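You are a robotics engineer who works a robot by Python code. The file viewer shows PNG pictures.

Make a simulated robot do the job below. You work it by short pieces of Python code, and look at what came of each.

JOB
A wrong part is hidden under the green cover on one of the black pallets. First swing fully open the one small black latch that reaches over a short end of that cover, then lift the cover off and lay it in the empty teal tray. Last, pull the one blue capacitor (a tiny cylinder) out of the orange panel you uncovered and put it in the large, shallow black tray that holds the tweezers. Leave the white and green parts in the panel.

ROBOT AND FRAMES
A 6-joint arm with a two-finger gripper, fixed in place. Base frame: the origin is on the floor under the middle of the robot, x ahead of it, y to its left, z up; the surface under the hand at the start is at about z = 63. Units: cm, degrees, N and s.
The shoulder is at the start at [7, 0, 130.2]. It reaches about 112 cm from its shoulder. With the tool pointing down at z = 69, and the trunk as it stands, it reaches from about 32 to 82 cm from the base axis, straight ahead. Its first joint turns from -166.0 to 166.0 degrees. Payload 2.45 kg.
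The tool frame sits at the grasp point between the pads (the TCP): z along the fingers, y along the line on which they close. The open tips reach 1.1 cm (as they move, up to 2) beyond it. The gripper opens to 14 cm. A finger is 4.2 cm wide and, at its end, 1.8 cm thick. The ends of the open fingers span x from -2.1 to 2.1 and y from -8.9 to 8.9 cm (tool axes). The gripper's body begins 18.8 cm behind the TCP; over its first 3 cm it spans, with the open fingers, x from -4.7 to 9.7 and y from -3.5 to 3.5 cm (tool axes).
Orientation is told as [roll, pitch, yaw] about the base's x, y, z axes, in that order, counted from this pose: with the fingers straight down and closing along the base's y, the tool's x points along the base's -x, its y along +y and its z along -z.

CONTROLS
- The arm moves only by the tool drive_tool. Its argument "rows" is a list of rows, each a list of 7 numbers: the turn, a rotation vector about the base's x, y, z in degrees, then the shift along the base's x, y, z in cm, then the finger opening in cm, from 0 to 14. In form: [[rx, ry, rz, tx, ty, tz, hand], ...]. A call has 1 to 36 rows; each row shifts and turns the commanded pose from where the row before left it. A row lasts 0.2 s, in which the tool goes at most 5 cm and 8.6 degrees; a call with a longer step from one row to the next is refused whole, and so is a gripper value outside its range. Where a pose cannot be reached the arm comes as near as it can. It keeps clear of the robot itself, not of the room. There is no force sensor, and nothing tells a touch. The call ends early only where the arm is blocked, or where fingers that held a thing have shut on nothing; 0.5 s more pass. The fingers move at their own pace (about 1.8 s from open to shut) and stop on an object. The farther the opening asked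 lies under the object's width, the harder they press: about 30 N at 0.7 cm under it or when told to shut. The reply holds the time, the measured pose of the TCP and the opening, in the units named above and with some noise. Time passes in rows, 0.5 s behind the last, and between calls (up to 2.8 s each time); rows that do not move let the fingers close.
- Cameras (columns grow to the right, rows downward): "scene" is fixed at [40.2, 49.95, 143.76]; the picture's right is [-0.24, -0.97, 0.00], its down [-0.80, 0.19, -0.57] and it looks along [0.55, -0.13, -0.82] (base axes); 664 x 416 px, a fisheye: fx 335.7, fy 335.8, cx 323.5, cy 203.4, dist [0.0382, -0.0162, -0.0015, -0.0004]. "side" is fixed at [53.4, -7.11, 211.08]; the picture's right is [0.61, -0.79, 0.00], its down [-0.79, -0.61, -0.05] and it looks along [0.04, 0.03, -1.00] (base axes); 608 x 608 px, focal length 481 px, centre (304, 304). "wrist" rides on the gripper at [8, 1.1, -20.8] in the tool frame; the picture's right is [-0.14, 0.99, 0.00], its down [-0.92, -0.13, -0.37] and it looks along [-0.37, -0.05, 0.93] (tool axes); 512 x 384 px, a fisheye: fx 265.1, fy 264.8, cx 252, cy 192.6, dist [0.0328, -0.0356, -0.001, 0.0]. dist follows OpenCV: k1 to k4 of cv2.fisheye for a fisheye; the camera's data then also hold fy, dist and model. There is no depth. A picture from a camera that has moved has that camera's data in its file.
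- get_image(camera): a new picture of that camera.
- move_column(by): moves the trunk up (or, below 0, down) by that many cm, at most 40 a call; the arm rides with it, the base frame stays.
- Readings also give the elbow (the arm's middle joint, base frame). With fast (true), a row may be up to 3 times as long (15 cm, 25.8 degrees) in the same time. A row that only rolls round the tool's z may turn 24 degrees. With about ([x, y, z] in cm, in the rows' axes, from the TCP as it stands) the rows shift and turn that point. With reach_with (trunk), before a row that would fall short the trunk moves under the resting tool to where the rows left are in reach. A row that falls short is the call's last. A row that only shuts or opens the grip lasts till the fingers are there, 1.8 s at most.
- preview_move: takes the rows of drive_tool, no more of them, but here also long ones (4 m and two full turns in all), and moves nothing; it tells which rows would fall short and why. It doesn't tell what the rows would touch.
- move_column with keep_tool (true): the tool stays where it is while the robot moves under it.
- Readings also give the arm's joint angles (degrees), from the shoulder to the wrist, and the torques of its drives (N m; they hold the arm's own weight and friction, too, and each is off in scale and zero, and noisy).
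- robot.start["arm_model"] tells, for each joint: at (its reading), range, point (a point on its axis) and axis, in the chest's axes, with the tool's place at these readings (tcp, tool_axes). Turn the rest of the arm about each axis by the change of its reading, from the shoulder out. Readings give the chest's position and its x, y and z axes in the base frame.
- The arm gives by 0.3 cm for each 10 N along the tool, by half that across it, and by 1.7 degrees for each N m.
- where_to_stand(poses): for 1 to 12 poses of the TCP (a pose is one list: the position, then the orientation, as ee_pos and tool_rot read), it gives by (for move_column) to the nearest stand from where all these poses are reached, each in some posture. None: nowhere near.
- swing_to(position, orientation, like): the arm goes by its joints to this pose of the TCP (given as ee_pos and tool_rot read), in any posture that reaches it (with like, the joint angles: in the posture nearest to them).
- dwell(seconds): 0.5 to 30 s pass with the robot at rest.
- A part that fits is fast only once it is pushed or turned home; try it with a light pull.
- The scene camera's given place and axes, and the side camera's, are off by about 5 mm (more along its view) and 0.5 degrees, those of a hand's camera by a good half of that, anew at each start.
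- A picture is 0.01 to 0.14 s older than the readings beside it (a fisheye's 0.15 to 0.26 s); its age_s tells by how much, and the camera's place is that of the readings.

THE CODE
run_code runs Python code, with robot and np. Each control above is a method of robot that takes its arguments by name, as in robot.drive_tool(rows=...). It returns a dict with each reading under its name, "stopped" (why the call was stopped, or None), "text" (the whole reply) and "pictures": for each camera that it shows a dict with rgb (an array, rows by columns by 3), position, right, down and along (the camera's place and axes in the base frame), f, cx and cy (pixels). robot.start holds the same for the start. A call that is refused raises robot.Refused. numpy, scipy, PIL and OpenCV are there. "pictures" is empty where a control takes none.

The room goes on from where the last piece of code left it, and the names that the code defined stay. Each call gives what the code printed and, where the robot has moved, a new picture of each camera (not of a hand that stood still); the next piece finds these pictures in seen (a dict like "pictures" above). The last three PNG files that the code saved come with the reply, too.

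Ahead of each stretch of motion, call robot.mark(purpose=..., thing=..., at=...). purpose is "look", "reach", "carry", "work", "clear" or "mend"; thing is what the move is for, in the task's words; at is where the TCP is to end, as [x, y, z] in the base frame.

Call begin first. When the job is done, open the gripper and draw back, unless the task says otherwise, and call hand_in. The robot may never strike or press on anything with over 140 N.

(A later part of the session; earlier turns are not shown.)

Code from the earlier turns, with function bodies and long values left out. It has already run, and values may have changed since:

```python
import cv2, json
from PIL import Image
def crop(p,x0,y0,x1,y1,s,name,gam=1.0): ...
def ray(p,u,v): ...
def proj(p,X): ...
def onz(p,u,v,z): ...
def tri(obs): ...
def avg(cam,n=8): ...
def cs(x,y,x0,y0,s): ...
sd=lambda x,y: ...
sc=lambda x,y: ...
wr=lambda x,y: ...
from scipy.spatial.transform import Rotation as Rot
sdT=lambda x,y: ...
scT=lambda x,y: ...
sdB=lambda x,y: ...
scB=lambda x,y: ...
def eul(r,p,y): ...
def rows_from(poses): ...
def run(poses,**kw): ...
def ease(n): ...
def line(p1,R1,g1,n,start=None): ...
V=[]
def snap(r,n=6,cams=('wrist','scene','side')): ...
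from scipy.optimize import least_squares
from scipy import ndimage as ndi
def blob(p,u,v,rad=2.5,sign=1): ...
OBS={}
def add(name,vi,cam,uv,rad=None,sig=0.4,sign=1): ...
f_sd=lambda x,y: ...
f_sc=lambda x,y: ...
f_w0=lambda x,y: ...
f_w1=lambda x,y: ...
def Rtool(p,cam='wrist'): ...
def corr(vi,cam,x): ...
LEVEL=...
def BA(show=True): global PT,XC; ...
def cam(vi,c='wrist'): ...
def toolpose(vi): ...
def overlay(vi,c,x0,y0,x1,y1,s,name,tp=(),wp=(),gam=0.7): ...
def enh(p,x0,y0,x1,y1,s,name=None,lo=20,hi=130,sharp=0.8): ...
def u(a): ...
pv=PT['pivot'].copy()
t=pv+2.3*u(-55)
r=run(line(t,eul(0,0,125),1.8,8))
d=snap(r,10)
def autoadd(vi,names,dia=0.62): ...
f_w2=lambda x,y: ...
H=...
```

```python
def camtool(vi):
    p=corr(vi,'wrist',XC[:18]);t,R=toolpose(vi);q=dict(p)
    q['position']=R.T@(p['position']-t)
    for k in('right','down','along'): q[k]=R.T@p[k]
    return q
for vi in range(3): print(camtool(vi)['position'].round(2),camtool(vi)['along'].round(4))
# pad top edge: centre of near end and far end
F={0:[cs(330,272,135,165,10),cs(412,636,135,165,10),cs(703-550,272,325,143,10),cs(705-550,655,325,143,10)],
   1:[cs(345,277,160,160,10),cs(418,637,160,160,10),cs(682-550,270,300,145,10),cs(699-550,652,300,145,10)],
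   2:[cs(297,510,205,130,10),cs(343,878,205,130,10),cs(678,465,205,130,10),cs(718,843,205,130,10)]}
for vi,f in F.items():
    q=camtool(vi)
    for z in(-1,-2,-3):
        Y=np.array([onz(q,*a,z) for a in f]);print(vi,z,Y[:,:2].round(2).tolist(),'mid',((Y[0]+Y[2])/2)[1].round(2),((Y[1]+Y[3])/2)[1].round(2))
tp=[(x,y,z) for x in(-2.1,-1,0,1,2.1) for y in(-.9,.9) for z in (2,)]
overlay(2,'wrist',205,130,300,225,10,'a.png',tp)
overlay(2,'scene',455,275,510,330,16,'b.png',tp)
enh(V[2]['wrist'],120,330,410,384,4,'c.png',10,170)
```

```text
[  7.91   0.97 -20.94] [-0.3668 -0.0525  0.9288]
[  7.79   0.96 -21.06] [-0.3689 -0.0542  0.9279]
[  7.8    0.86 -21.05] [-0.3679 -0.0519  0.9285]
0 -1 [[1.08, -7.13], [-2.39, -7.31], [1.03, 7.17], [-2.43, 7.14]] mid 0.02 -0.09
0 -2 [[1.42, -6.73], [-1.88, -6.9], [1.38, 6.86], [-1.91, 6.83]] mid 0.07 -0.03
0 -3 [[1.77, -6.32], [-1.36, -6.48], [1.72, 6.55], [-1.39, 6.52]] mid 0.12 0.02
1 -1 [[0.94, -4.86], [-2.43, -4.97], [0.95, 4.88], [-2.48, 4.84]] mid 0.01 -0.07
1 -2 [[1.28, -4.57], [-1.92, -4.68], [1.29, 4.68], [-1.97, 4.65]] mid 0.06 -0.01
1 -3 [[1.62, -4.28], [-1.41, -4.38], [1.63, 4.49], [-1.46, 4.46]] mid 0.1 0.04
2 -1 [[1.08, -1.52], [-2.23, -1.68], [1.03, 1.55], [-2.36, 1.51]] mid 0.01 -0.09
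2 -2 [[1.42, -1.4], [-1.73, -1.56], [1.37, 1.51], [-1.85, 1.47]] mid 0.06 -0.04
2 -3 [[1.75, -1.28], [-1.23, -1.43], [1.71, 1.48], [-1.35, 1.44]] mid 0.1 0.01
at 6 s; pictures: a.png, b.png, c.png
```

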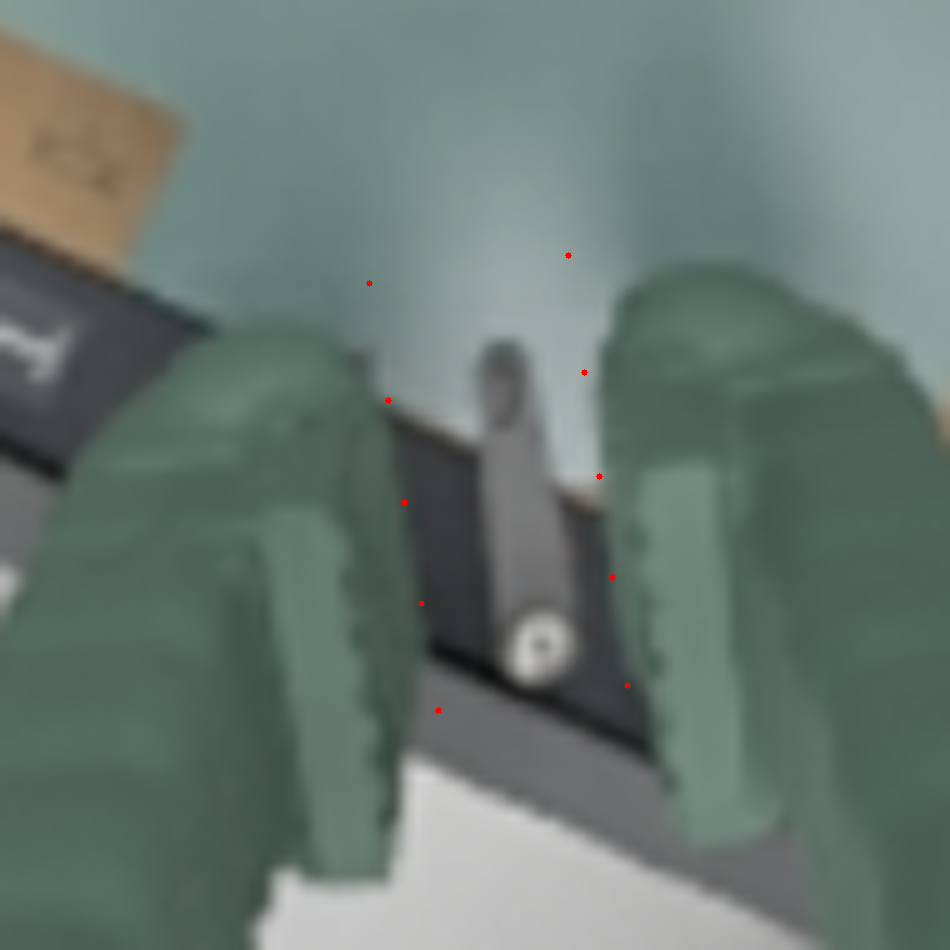

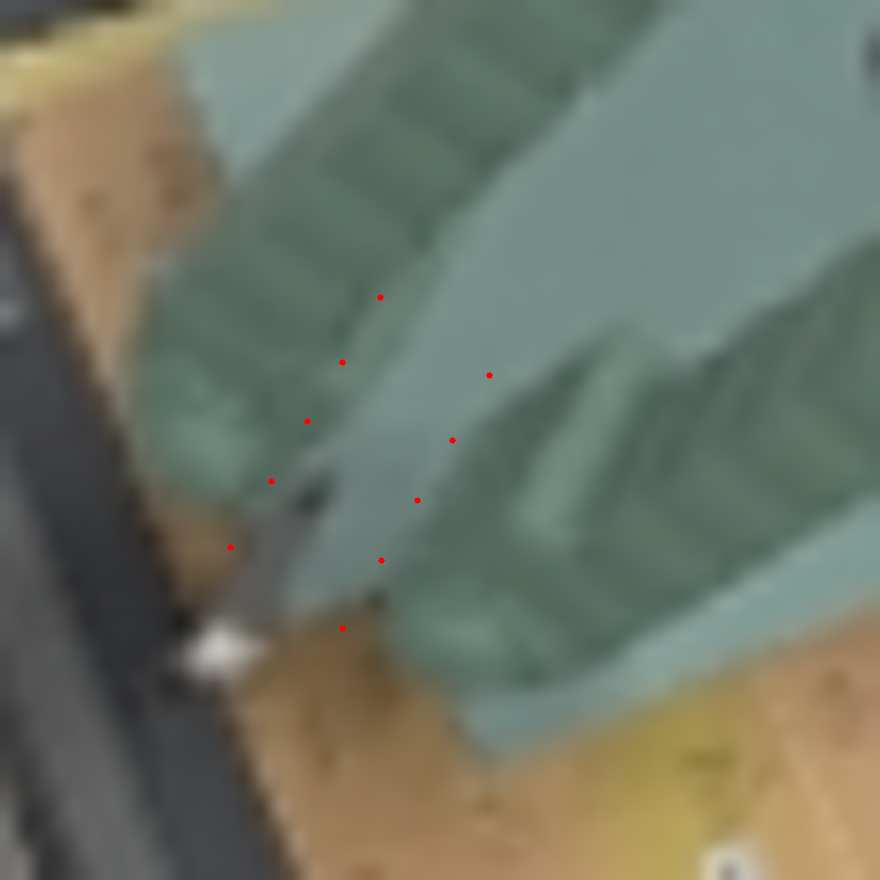

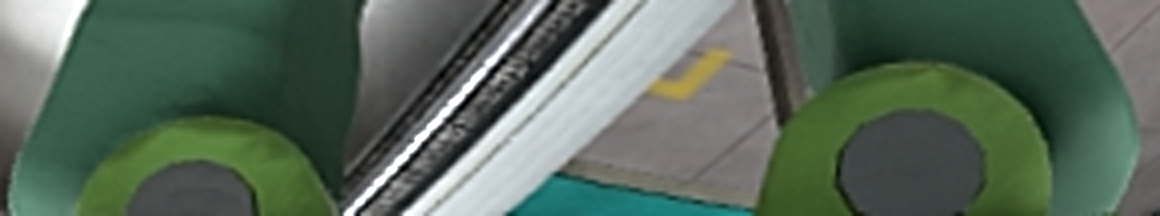

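```python
def truepose(vi):
    t,R=toolpose(vi)
    if len(XC)>=24+6*vi:
        e=XC[18+6*vi:24+6*vi];return t+e[:3],Rot.from_rotvec(e[3:],degrees=True).as_matrix()@R
    return t,R
tt,RR=truepose(2)
print('pivot in tool',(RR.T@(PT['pivot']-tt)).round(2),'tip',(RR.T@(PT['ltip']-tt)).round(2))
pv=PT['pivot'].copy();t=pv+2.1*u(-55.3)-np.array([0.06,0,0]);t[2]=79.25
r=run(line(t,eul(0,0,124.7),1.4,6))
d=snap(r,10)
enh(d['wrist'],205,140,300,235,10,'b.png',10,170)
enh(d['scene'],445,255,535,345,10,'c.png',10,170)
```

```text
pivot in tool [-2.34  0.1   3.91] tip [0.45 0.13 4.22]
time: 7.3
ee_pos: [50.13, 15.38, 79.45]
tool_rot: [0.0, 0.1, 124.6]
grip_width: 1.5
joint angles: [-19.6, 57.6, 0.0, 115.5, -0.3, 6.9, -104.7]
joint torques: [-0.37, -21.13, 0.4, -2.85, 0.1, -0.06, -0.03]
elbow: [42.3, 12.68, 149.09]
joints allow a turn about the tool's z of: [280.0, -70.0]
trunk travel left (down, up): [-11.2, 11.8]
chest position: [3.91, -0.06, 130.14]
chest axes: [[1.0, 0.0, 0.0003], [0.0, 1.0, 0.0001], [-0.0003, -0.0001, 1.0]]
cmd [50.12 15.37 79.25] [  0.    0.  124.7] stopped None
at 7 s; pictures: scene, wrist, side, b.png, c.png
```

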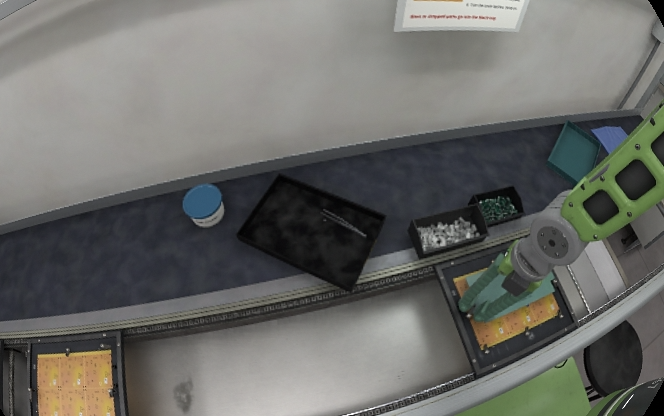

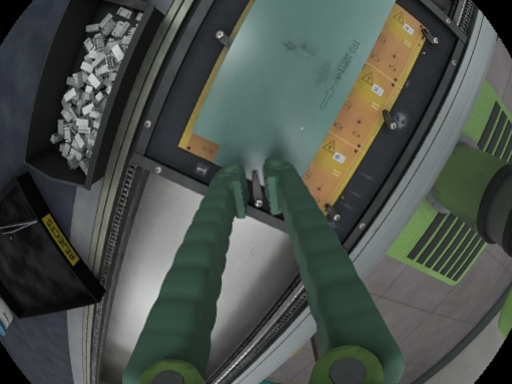

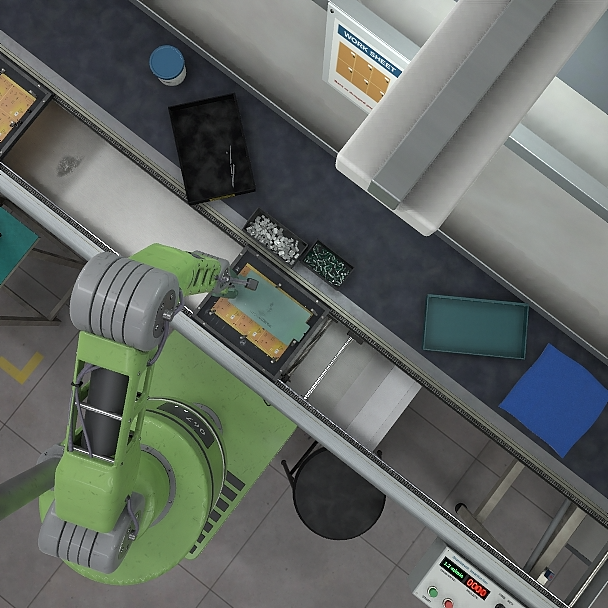

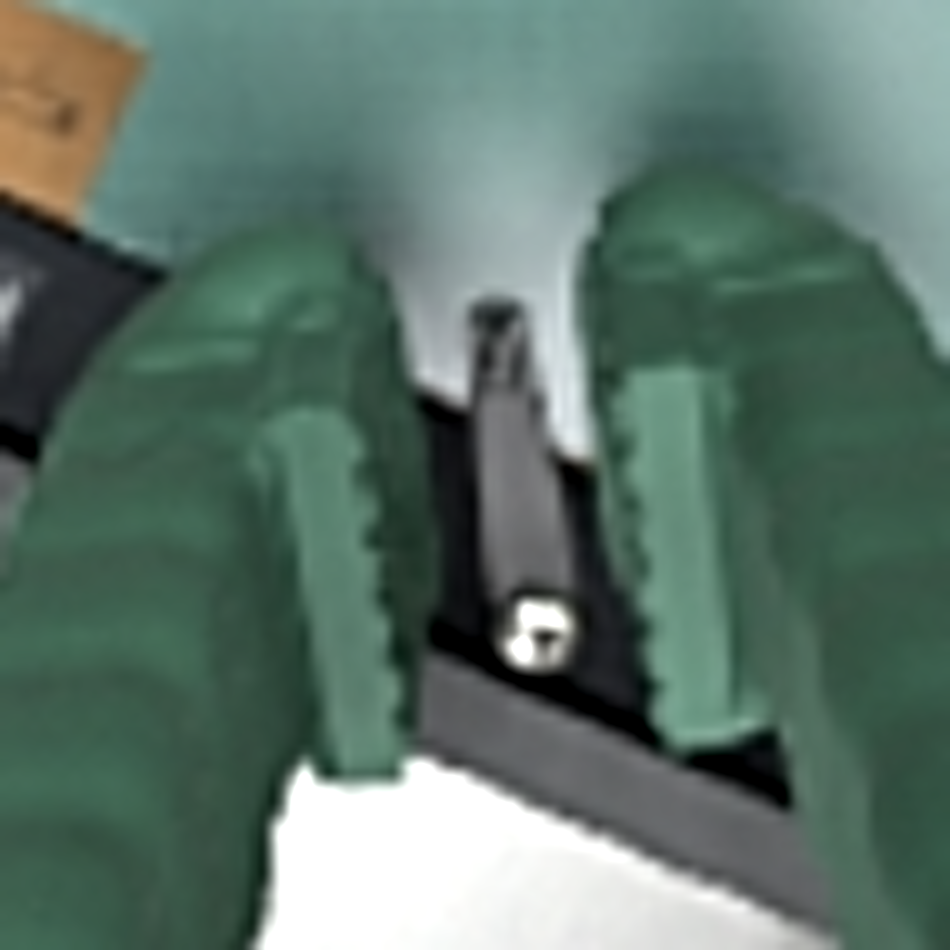

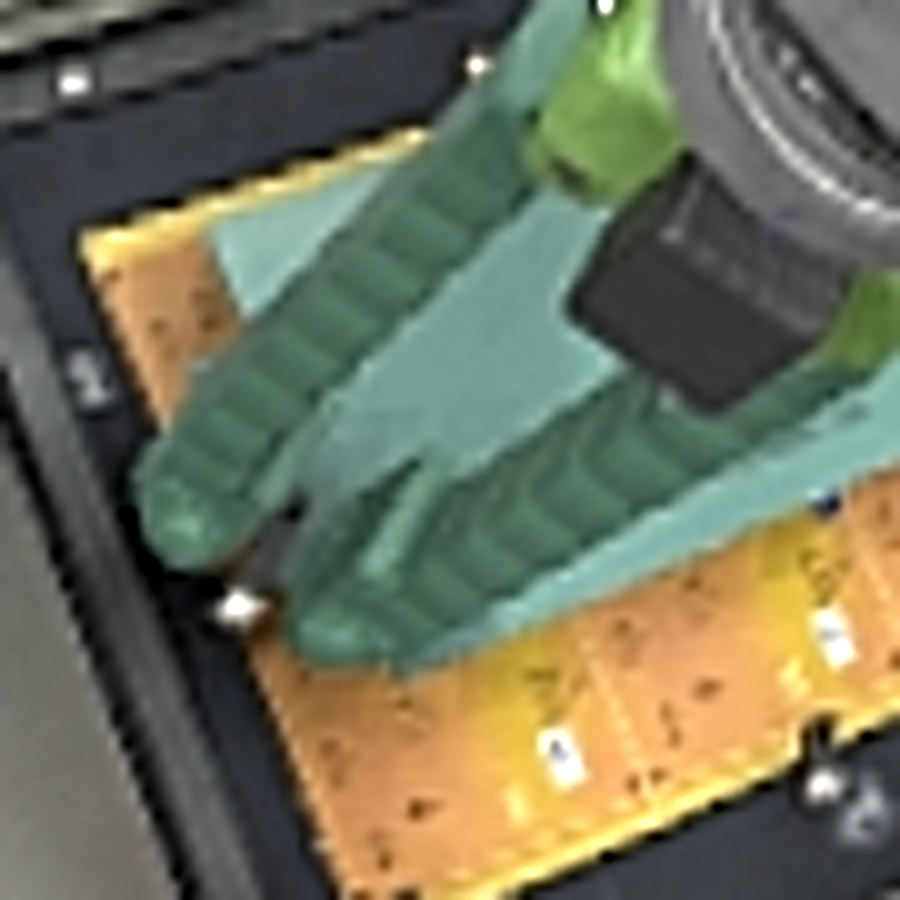

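```python
autoadd(3,['pivot','p_nl','p_nm','p_nr','p_fm','s2','s3','s4','s7','s8'])
def autodark(vi,names):
    p=corr(vi,'wrist',XC)
    for n in names:
        uv=proj(p,PT[n])[0]
        if 5<uv[0]<506 and 5<uv[1]<378: add(n,vi,'wrist',uv,2.6,sign=-1);print(n,(OBS[(n,vi,'wrist')][0]-uv).round(2))
autodark(3,list(H))
FIX={'spot':77.5}
import inspect
def BA(show=True):
    global XC,PT
    names=sorted({k[0] for k in OBS});names=[n for n in names if sum(k[0]==n for k in OBS)>1]
    nc=18+6*len(V)
    X0=np.array([tri([(V[k[1]][k[2]],*OBS[k][0]) for k in OBS if k[0]==n])[0] for n in names])
    sg=np.array([.4,.4,.7,.35,.35,.35]*2+[.22,.22,.3,.2,.2,.2]+[.04,.04,.04,.12,.12,.12]*len(V))
    groups={}
    for k in OBS:
        if k[0] in names: groups.setdefault(k[1:],[]).append(k)
    def res(x):
        X=x[nc:].reshape(-1,3);out=[x[:nc]/sg]
        for (vi,cam_),ks in groups.items():
            uv=proj(corr(vi,cam_,x[:nc]),X[[names.index(k[0]) for k in ks]])
            out.append(((uv-np.array([OBS[k][0] for k in ks]))/np.array([OBS[k][1] for k in ks])[:,None]).ravel())
        for L in LEVEL:
            z=X[[names.index(n) for n in L if n in names],2];out.append((z-z.mean())/0.03)
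        for n,z in FIX.items(): out.append([(X[names.index(n),2]-z)/0.04])
        return np.concatenate(out)
    s=least_squares(res,np.r_[np.zeros(nc),X0.ravel()],loss='soft_l1',f_scale=2)
    cov=np.linalg.inv(s.jac.T@s.jac);sd_=np.sqrt(np.diag(cov))
    XC=s.x[:nc];PT=dict(zip(names,s.x[nc:].reshape(-1,3)))
    print('cams',XC[:18].round(2).reshape(3,6).tolist(),'rms',np.sqrt(np.mean(s.fun**2)).round(2));print(XC[18:].reshape(-1,6).round(2)[-2:])
    for i,n in enumerate(names):
        if show is True or (show and n in show): print(n,PT[n].round(2),sd_[nc+3*i:nc+3*i+3].round(2))
    for k in OBS:
        if k[0] in names:
            e=proj(corr(k[1],k[2],XC),PT[k[0]])[0]-OBS[k][0]
            if np.linalg.norm(e)>1.0: print('big',k,e.round(2))
BA(['pivot','spot','h1','ltip'])
pv=PT['pivot'].copy()
assert np.linalg.norm(pv[:2]-[48.98,17.09])<0.15
def latchpose(a,z=79.58,rr=2.1,g=1.4):
    t=pv+rr*u(a);t[2]=z;return (t,eul(0,0,a+180),g)
robot.mark(purpose='work',thing='small black latch',at=[float(v) for v in latchpose(-190)[0]])
r=run([latchpose(a) for a in(-56,-60,-67,-75,-81)])
d=snap(r,6)
enh(d['wrist'],180,110,330,250,6,'b.png',10,170)
```

```text
pivot [258.6 203.2] [-0.53 -0.78]
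p_nl [337.  217.6] [-1.12 -0.84]
p_nm [394.2 125.2] [-1.41  0.06]
p_nr [436.5  39.1] [-1.46  0.98]
p_fm [219.2  33.3] [0.43 1.12]
s2 [157.8 169.6] [ 0.63 -0.21]
s3 [147.7 123.2] [0.52 0.04]
s4 [363.1 226.3] [-1.77 -1.23]
s7 [448.8  19.5] [-1.32  0.93]
s8 [455.   61.6] [-1.73  0.73]
h1 [-0.02 -0.02]
h2 [-1.45 -0.22]
h3 [-1.56 -0.21]
h4 [-1.57  0.57]
h5 [-1.69  0.49]
h6 [-1.52  0.01]
h7 [-1.03 -0.62]
h8 [-1.56  0.85]
cams [[0.07, 0.09, -0.7, -0.42, 0.26, -0.07], [0.18, 0.27, 0.76, -0.56, 0.01, 0.16], [-0.18, 0.24, -0.42, -0.26, -0.04, -0.01]] rms 0.58
[[ 0.    0.03 -0.08  0.12 -0.07 -0.17]
 [-0.01 -0.03  0.15 -0.02  0.11  0.05]]
h1 [57.13 15.81 76.02] [0.07 0.07 0.09]
ltip [50.59 14.78 77.93] [0.09 0.12 0.4 ]
pivot [49.   17.09 78.24] [0.06 0.06 0.1 ]
spot [48.7   9.25 77.49] [0.08 0.08 0.04]
big ('cov_fr', 0, 'side') [ 0.35 -1.16]
time: 8.7
ee_pos: [49.31, 15.11, 79.49]
tool_rot: [-0.1, 0.1, 98.7]
grip_width: 1.5
joint angles: [-19.7, 57.1, 0.0, 117.2, -0.9, 5.6, -78.2]
joint torques: [0.24, -24.48, 0.14, -3.71, 0.01, -0.01, -0.11]
elbow: [41.87, 12.52, 149.26]
joints allow a turn about the tool's z of: [250.0, -100.0]
trunk travel left (down, up): [-11.2, 11.8]
chest position: [3.93, -0.05, 130.13]
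chest axes: [[1.0, 0.0, 0.0001], [0.0, 1.0, 0.0001], [-0.0001, -0.0001, 1.0]]
cmd [49.33 15.01 79.58] [ 0.  0. 99.] stopped None
at 9 s; pictures: scene, wrist, side, b.png
```

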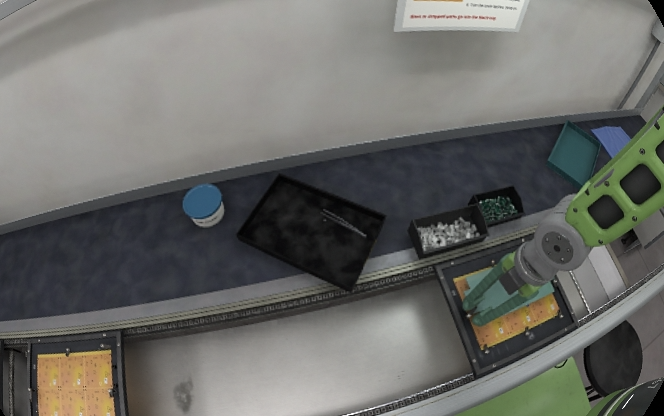

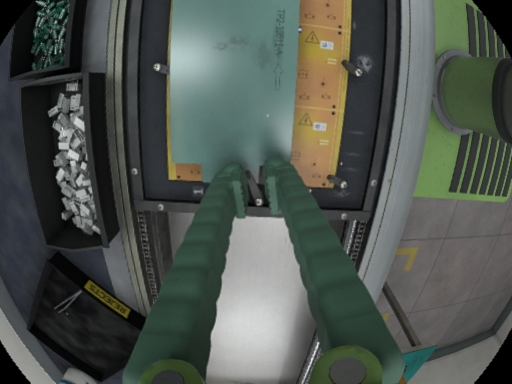

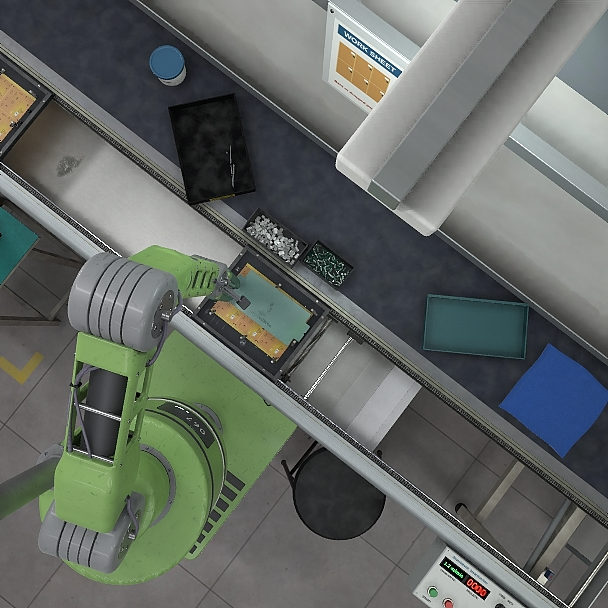

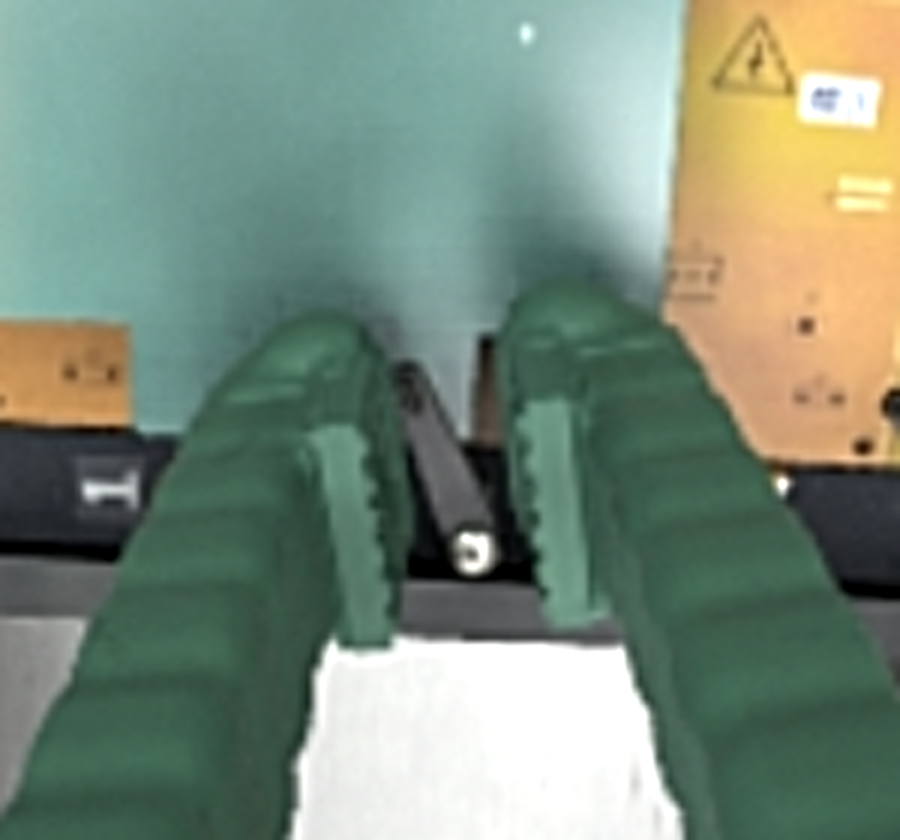

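```python
p=cam(4);a=onz(p,*cs(408,378,180,110,6),77.75);b=onz(p,*cs(472,552,180,110,6),78.24);print(a,b,np.degrees(np.arctan2(*(a-b)[1::-1])))
r=run([latchpose(-81+(-193+81)*s,z=79.6) for s in ease(17)])
d=snap(r,6)
enh(d['wrist'],180,110,330,250,6,'b.png',10,170)
enh(d['scene'],445,255,535,345,10,'c.png',10,170)
```

```text
[50.03791751 14.58840092 77.75      ] [49.01385875 17.248839   78.24      ] -68.94723154232035
time: 12.3
ee_pos: [46.85, 17.57, 79.63]
tool_rot: [-0.1, 0.1, -13.0]
grip_width: 1.54
joint angles: [-23.7, 56.7, 0.0, 119.3, -0.3, 4.1, 37.1]
joint torques: [-0.84, -24.24, -0.01, -4.95, 0.02, -0.73, -0.05]
elbow: [40.89, 15.11, 149.59]
joints allow a turn about the tool's z of: [140.0, -220.0]
trunk travel left (down, up): [-11.2, 11.8]
chest position: [3.93, -0.06, 130.13]
chest axes: [[1.0, 0.0, 0.0001], [0.0, 1.0, 0.0002], [-0.0001, -0.0002, 1.0]]
cmd [46.96 17.56 79.6 ] [  0.   0. -13.] stopped None
at 12 s; pictures: scene, wrist, side, b.png, c.png
```

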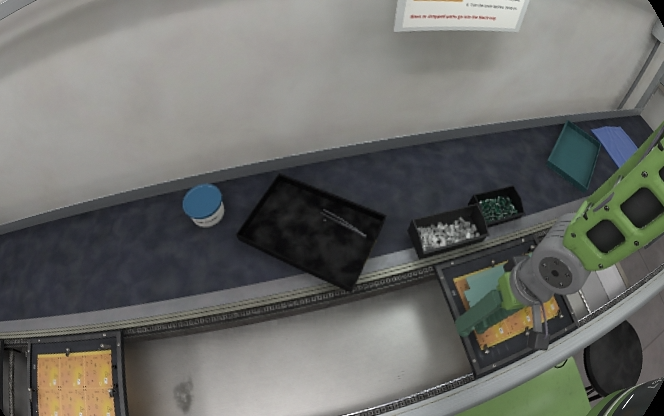

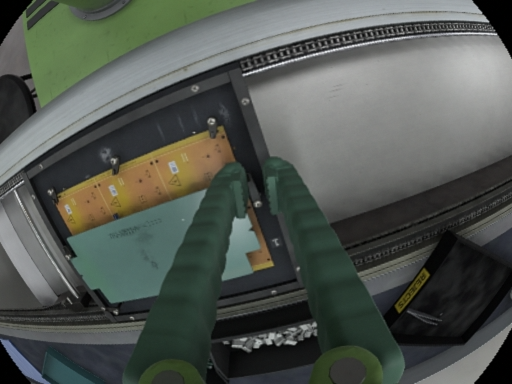

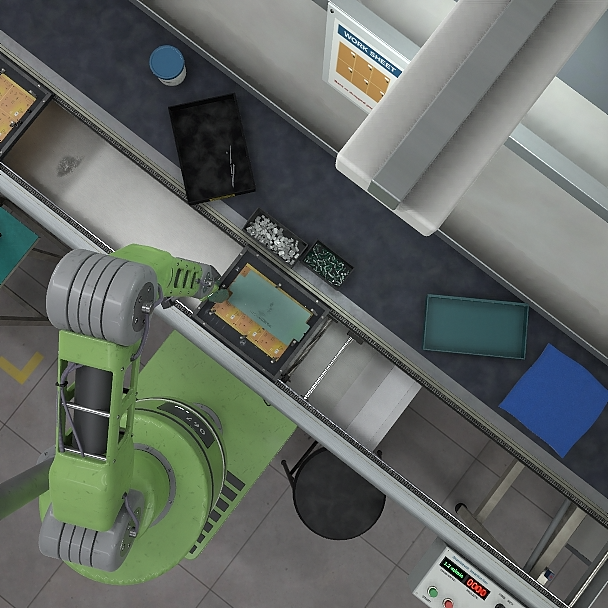

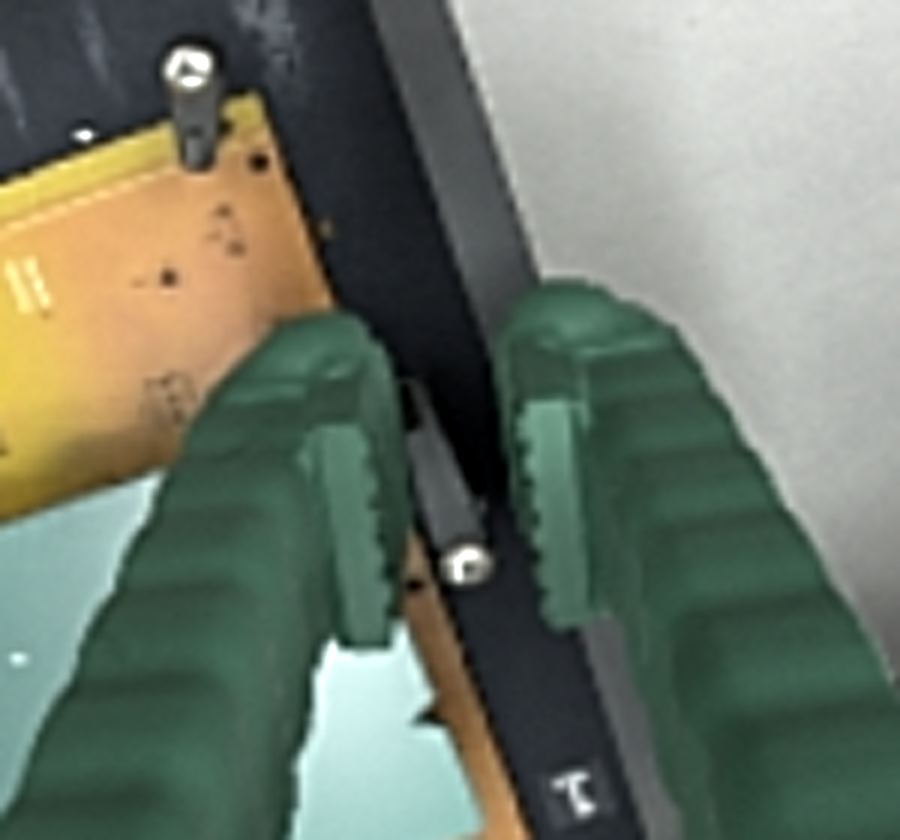

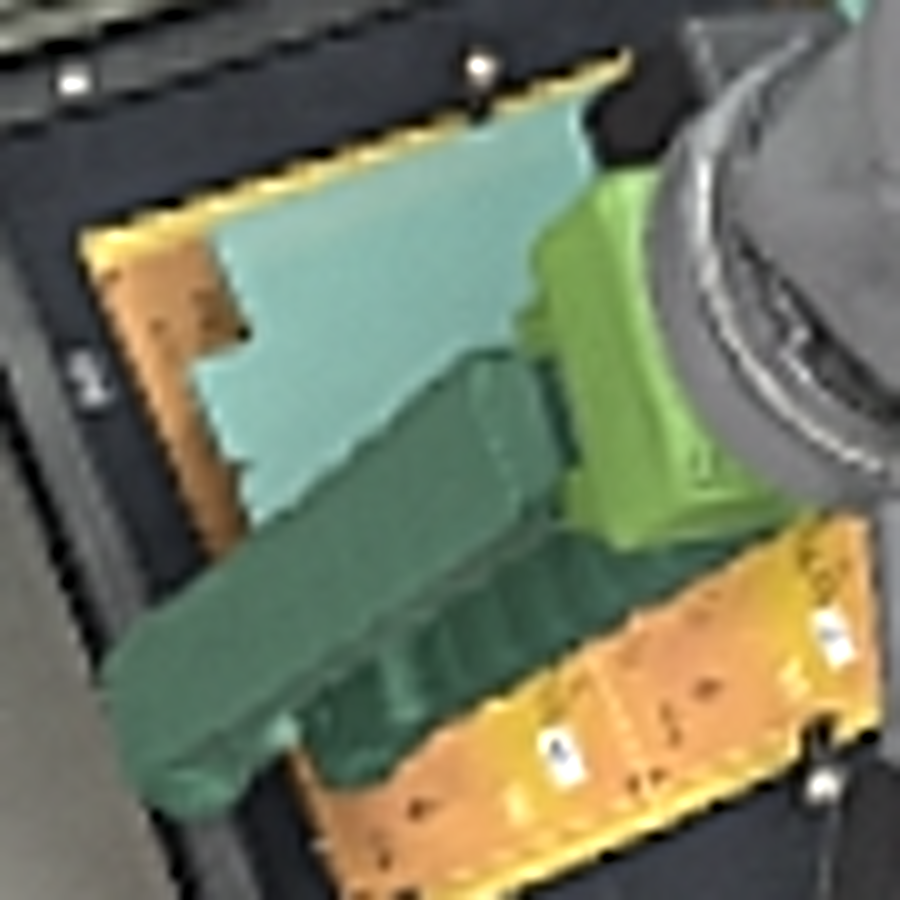

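```python
p=cam(5);a=onz(p,*cs(411,395,180,110,6),77.75);b=onz(p,*cs(465,565,180,110,6),78.24);print(a,b,np.degrees(np.arctan2(*(a-b)[1::-1])))
r=run([latchpose(-196,z=79.6)])
d=snap(r,6)
Image.fromarray(np.hstack([enh(V[5]['wrist'],225,155,285,225,10,None,0,110),enh(V[6]['wrist'],225,155,285,225,10,None,0,110)])).save('a.png')
enh(V[5]['wrist'],50,130,230,290,6,'b.png',0,200)
```

```text
[46.16267593 17.14843305 77.75      ] [48.91501509 16.98813723 78.24      ] 176.66686742421035
time: 12.9
ee_pos: [46.86, 17.62, 79.54]
tool_rot: [-0.2, 0.1, -16.3]
grip_width: 1.55
joint angles: [-23.9, 56.9, 0.0, 119.0, -0.7, 4.5, 40.9]
joint torques: [-1.7, -24.11, 0.35, -5.43, 0.08, -0.86, -0.02]
elbow: [40.88, 14.97, 149.62]
joints allow a turn about the tool's z of: [140.0, -220.0]
trunk travel left (down, up): [-11.2, 11.8]
chest position: [3.92, -0.06, 130.14]
chest axes: [[1.0, 0.0, 0.0001], [0.0, 1.0, 0.0002], [-0.0001, -0.0002, 1.0]]
cmd [46.99 17.67 79.6 ] [  0.   0. -16.] stopped None
at 13 s; pictures: scene, wrist, side, a.png, b.png
```

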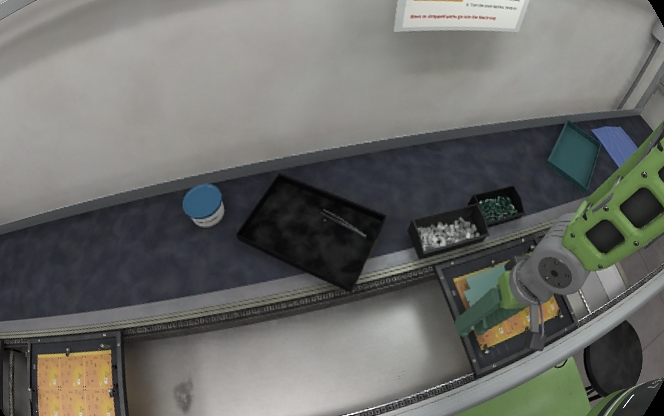

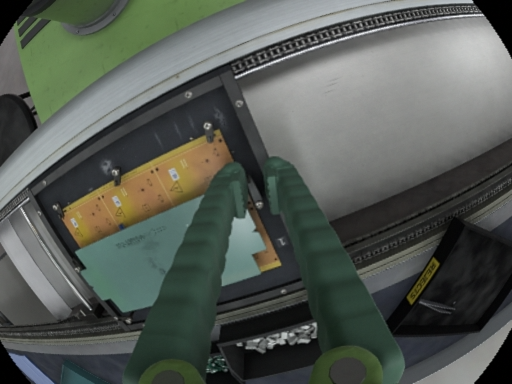

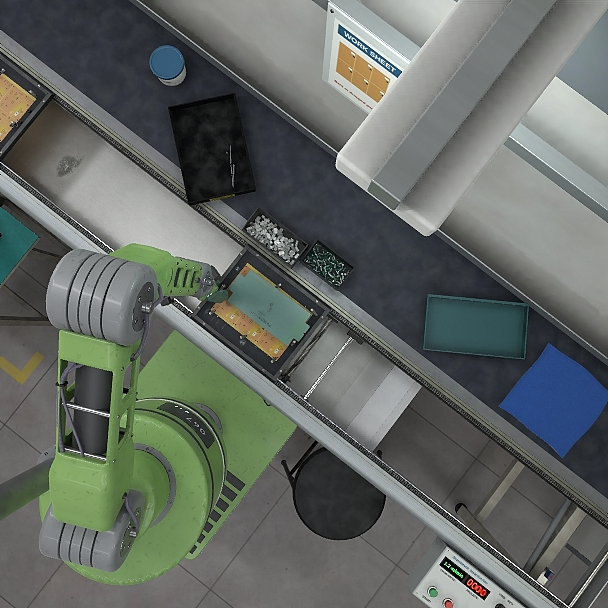

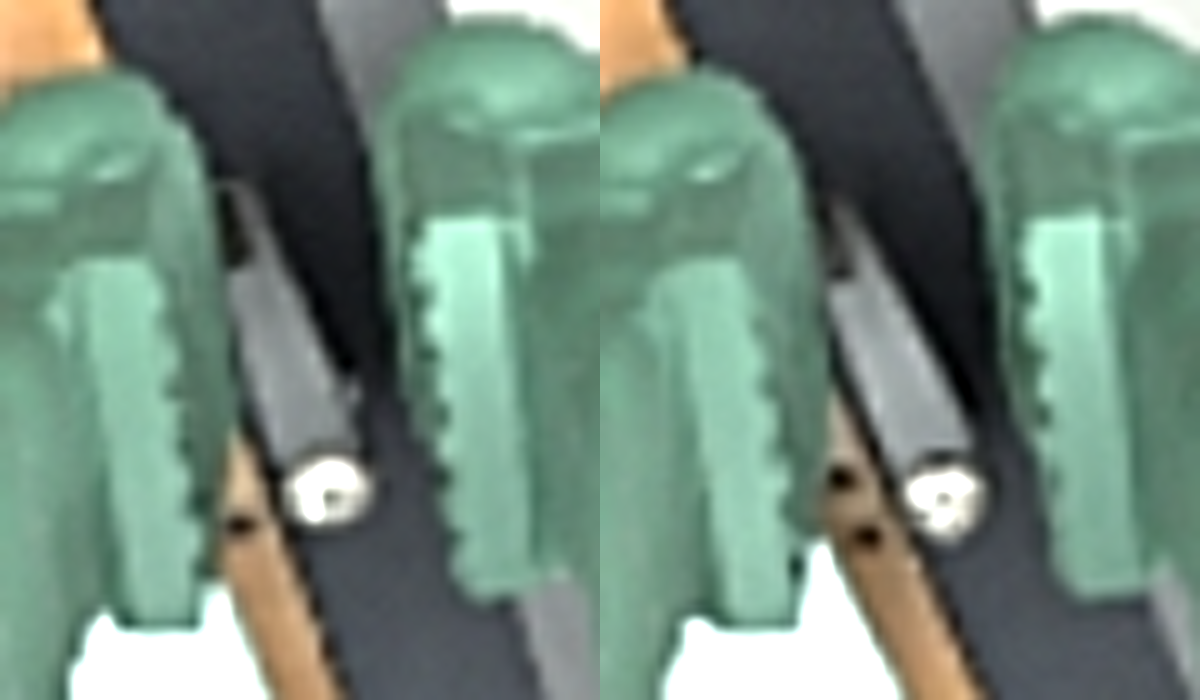

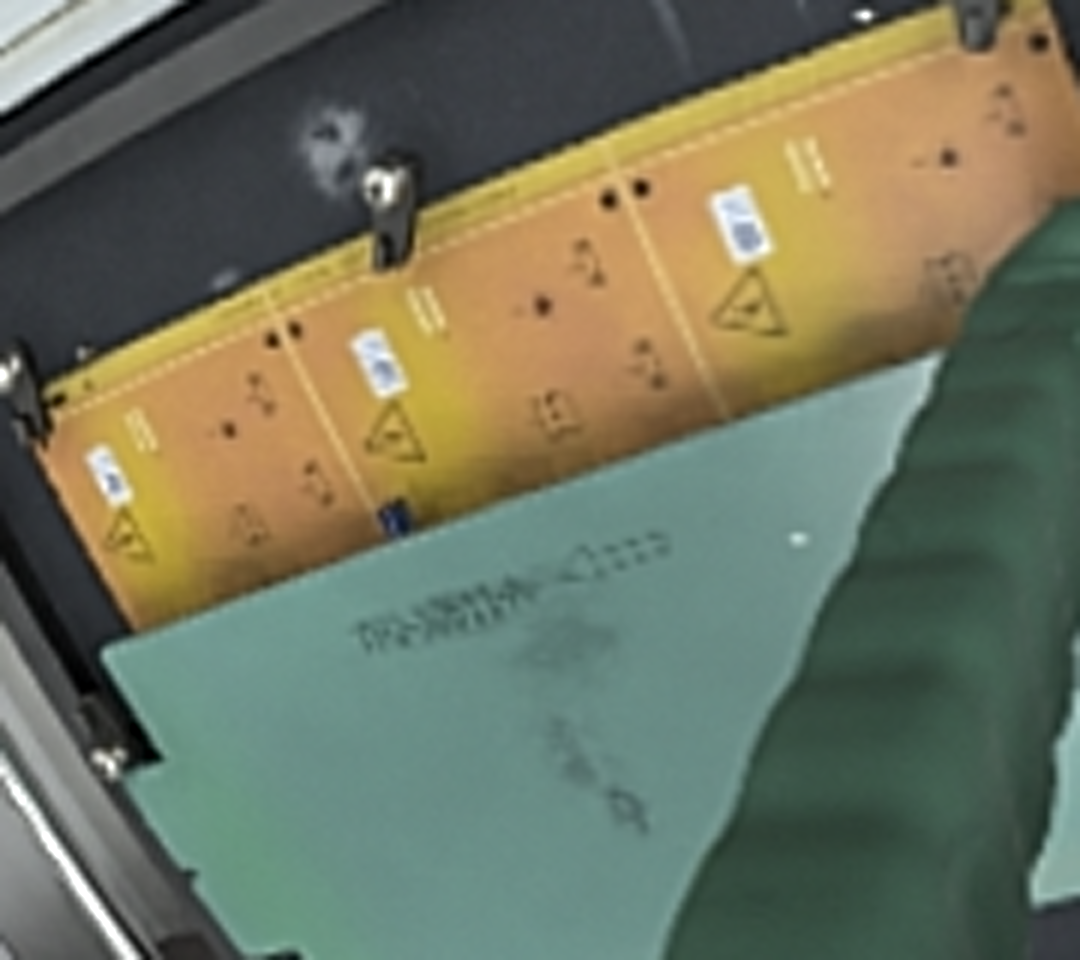

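```python
import io,contextlib
def fingermask(p):
    im=p['rgbf'];return (im[...,1]>im[...,0]*1.35)&(im[...,1]<95)&(im[...,1]>25)
def autoall(vi,bright,dark):
    p=corr(vi,'wrist',XC);m=ndi.binary_dilation(ndi.binary_opening(fingermask(p),iterations=2),iterations=5)
    def ok(n):
        uv=proj(p,PT[n])[0]
        return 6<uv[0]<505 and 6<uv[1]<377 and not m[int(uv[1]),int(uv[0])]
    with contextlib.redirect_stdout(io.StringIO()):
        autoadd(vi,[n for n in bright if ok(n)]);autodark(vi,[n for n in dark if ok(n)])
BR=['pivot','p_nl','p_nm','p_nr','p_fm','s1','s2','s3','s4','s7','s8']
for vi in(4,5): autoall(vi,BR,list(H))
BA(['pivot','spot','h1','cov_nl','cov_nr','cov_fl','cov_fr','t1','t2','t3','t4','p_fm','p_r','p_fr','bdot'])
def ortho(p,xr,yr,z,s=40,gam=0.7,grid=1):
    # picture up = +x, left = +y
    xs=xr[1]-(np.arange(int((xr[1]-xr[0])*s))+.5)/s;ys=yr[1]-(np.arange(int((yr[1]-yr[0])*s))+.5)/s
    X,Y=np.meshgrid(xs,ys,indexing='ij');uv=proj(p,np.stack([X.ravel(),Y.ravel(),np.full(X.size,z)],1)).astype(np.float32).reshape(*X.shape,2)
    im=cv2.remap(p['rgbf'].astype(np.float32),uv[...,0],uv[...,1],cv2.INTER_CUBIC)
    im=(255*(np.clip(im,0,255)/255)**gam).astype(np.uint8)
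    if grid:
        for x in np.arange(np.ceil(xr[0]/grid)*grid,xr[1],grid):
            v=int((xr[1]-x)*s);cv2.putText(im,'%g'%x,(0,v+4),0,0.4,(255,255,0),1)
            for y in np.arange(np.ceil(yr[0]/grid)*grid,yr[1],grid):
                uu=int((yr[1]-y)*s);cv2.circle(im,(uu,v),1,(255,0,0),-1)
        for y in np.arange(np.ceil(yr[0]/grid)*grid,yr[1],grid): cv2.putText(im,'%g'%y,(int((yr[1]-y)*s)-8,12),0,0.4,(255,255,0),1)
    return im
Image.fromarray(ortho(cam(4),(42,63),(-11,19),77.49,35)).save('a.png')
Image.fromarray(ortho(cam(5),(42,63),(-11,19),77.49,35)).save('b.png')
Image.fromarray(ortho(cam(0,'side'),(64,100),(-64,-26),PT['t1'][2],25,grid=2)).save('c.png')
```

```text
cams [[0.07, 0.06, -0.07, -0.41, 0.16, -0.03], [0.19, 0.49, 0.99, -0.49, 0.02, 0.2], [-0.26, 0.3, -0.26, -0.33, 0.08, 0.03]] rms 3.22
[[ 0.02 -0.02 -0.01  0.27  0.01 -0.39]
 [ 0.    0.    0.    0.   -0.   -0.  ]]
bdot [79.22 40.08 77.  ] [0.13 0.11 0.15]
cov_fl [57.14 14.11 77.52] [0.05 0.05 0.06]
cov_fr [57.52 -6.86 77.51] [0.11 0.11 0.06]
cov_nl [46.34 13.9  77.52] [0.05 0.06 0.06]
cov_nr [46.58 -6.92 77.51] [0.1  0.11 0.06]
h1 [57.06 15.95 76.04] [0.04 0.04 0.08]
p_fm [58.8   5.17 76.73] [0.06 0.06 0.08]
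p_fr [58.62 -6.3  78.25] [0.09 0.11 0.14]
p_r [48.67 -7.82 78.19] [0.09 0.11 0.16]
pivot [48.97 17.18 78.37] [0.03 0.03 0.09]
spot [48.67  9.41 77.5 ] [0.04 0.05 0.04]
t1 [ 81.48 -28.99  79.07] [0.19 0.2  0.24]
t2 [ 96.16 -52.48  79.07] [0.26 0.28 0.24]
t3 [ 83.53 -60.46  79.07] [0.25 0.29 0.24]
t4 [ 68.74 -37.    79.07] [0.18 0.21 0.24]
big ('cov_fr', 0, 'side') [ 0.35 -1.15]
big ('h5', 2, 'wrist') [-0.1  -1.22]
big ('h5', 3, 'wrist') [ 0.05 -1.17]
big ('p_nm', 4, 'wrist') [-0.9  -2.19]
big ('p_fm', 4, 'wrist') [-1.52  0.46]
big ('h1', 4, 'wrist') [ 0.23 -4.08]
big ('h2', 4, 'wrist') [-0.74  5.11]
big ('h3', 4, 'wrist') [6.07 2.12]
big ('h4', 4, 'wrist') [3.33 4.53]
big ('h5', 4, 'wrist') [2.98 6.08]
big ('h6', 4, 'wrist') [-1.17 -1.  ]
big ('pivot', 5, 'wrist') [ 2.86 -0.09]
big ('p_nl', 5, 'wrist') [-0.5   1.32]
big ('p_nm', 5, 'wrist') [ 4.3  -4.01]
big ('s1', 5, 'wrist') [-1.36  0.15]
big ('s3', 5, 'wrist') [ 7.   -0.46]
big ('s4', 5, 'wrist') [-2.49  2.35]
big ('s7', 5, 'wrist') [ 2.46 -0.79]
big ('s8', 5, 'wrist') [-3.04 -3.78]
big ('h1', 5, 'wrist') [0.98 0.33]
big ('h2', 5, 'wrist') [-0.16  2.49]
big ('h3', 5, 'wrist') [0.91 4.09]
big ('h4', 5, 'wrist') [-1.92 -0.02]
big ('h5', 5, 'wrist') [ 3.04 -2.42]
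big ('h6', 5, 'wrist') [-2.81 -2.31]
big ('h7', 5, 'wrist') [0.54 1.22]
big ('h8', 5, 'wrist') [-0.72 -5.16]
at 13 s; pictures: a.png, b.png, c.png
```

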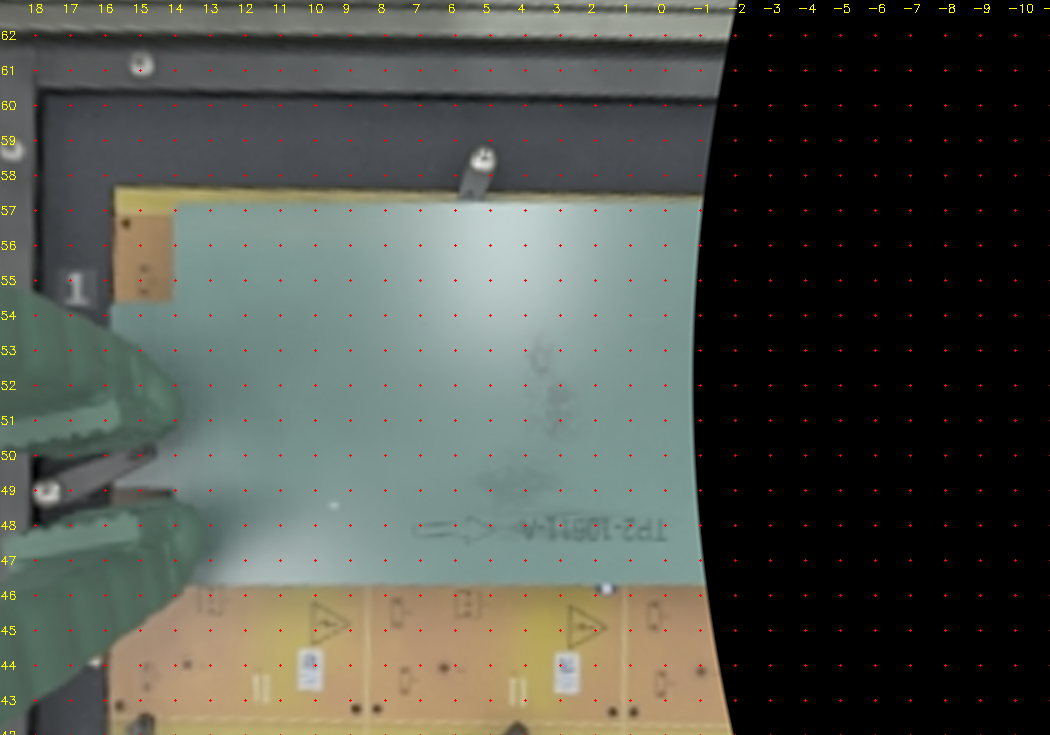

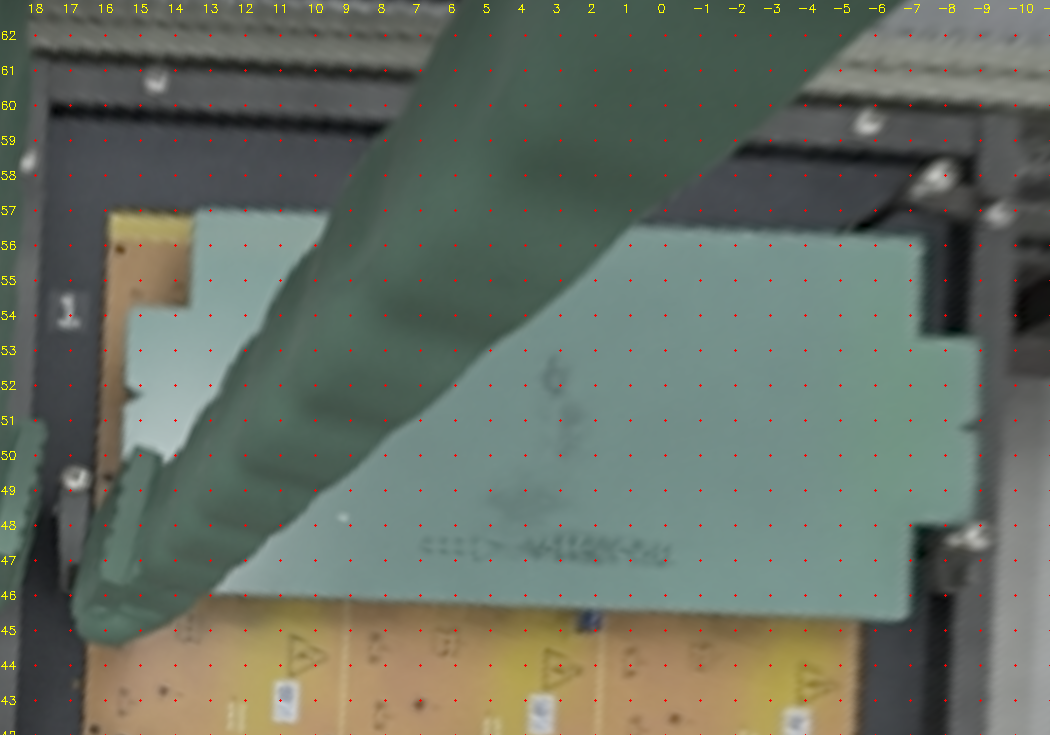

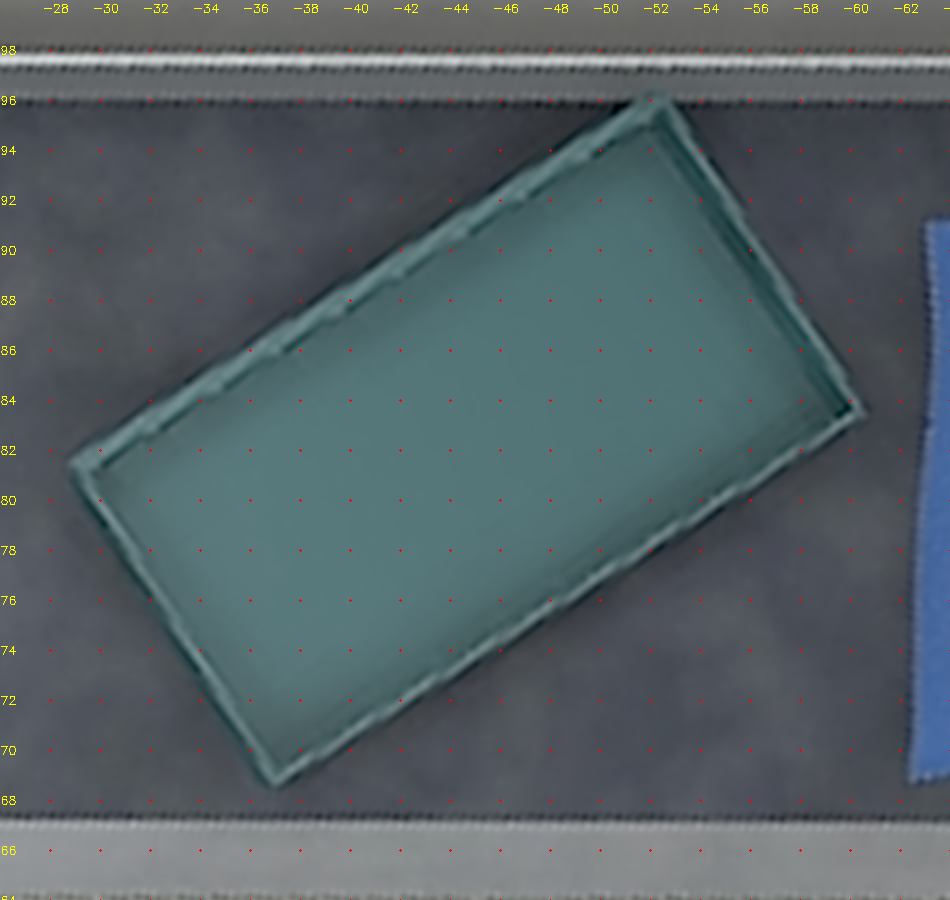

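```python
w=avg('wrist',8)
print(w['age_s'],V[6]['wrist']['age_s'],V[5]['wrist']['age_s'],np.abs(w['rgbf']-V[6]['wrist']['rgbf']).mean(),np.abs(seen['wrist']['rgb']-w['rgbf']).mean())
print(w['position'],V[6]['wrist']['position'],w['right'],V[6]['wrist']['right'])
r=robot.get_image(camera='wrist');print(r['taken'],r['pictures']['wrist']['age_s'])
Image.fromarray(ortho(cam(6),(42,63),(-11,19),77.49,35)).save('a.png')
old=V[6]['wrist'];V[6]['wrist']=w
Image.fromarray(ortho(cam(6),(42,63),(-11,19),77.49,35)).save('b.png')
s1=avg('side',8)
Image.fromarray(np.hstack([enh(V[0]['side'],225,235,345,395,5,None,0,220),enh(s1,225,235,345,395,5,None,0,220)])).save('c.png')
```

```text
0.192 0.192 0.208 3.495139086688006 0.9892756144205729
[ 39.47  21.05 100.52] [ 39.47  21.05 100.52] [ 0.4082  0.9129 -0.0048] [ 0.4082  0.9129 -0.0048]
 0.192
at 13 s; pictures: a.png, b.png, c.png
```

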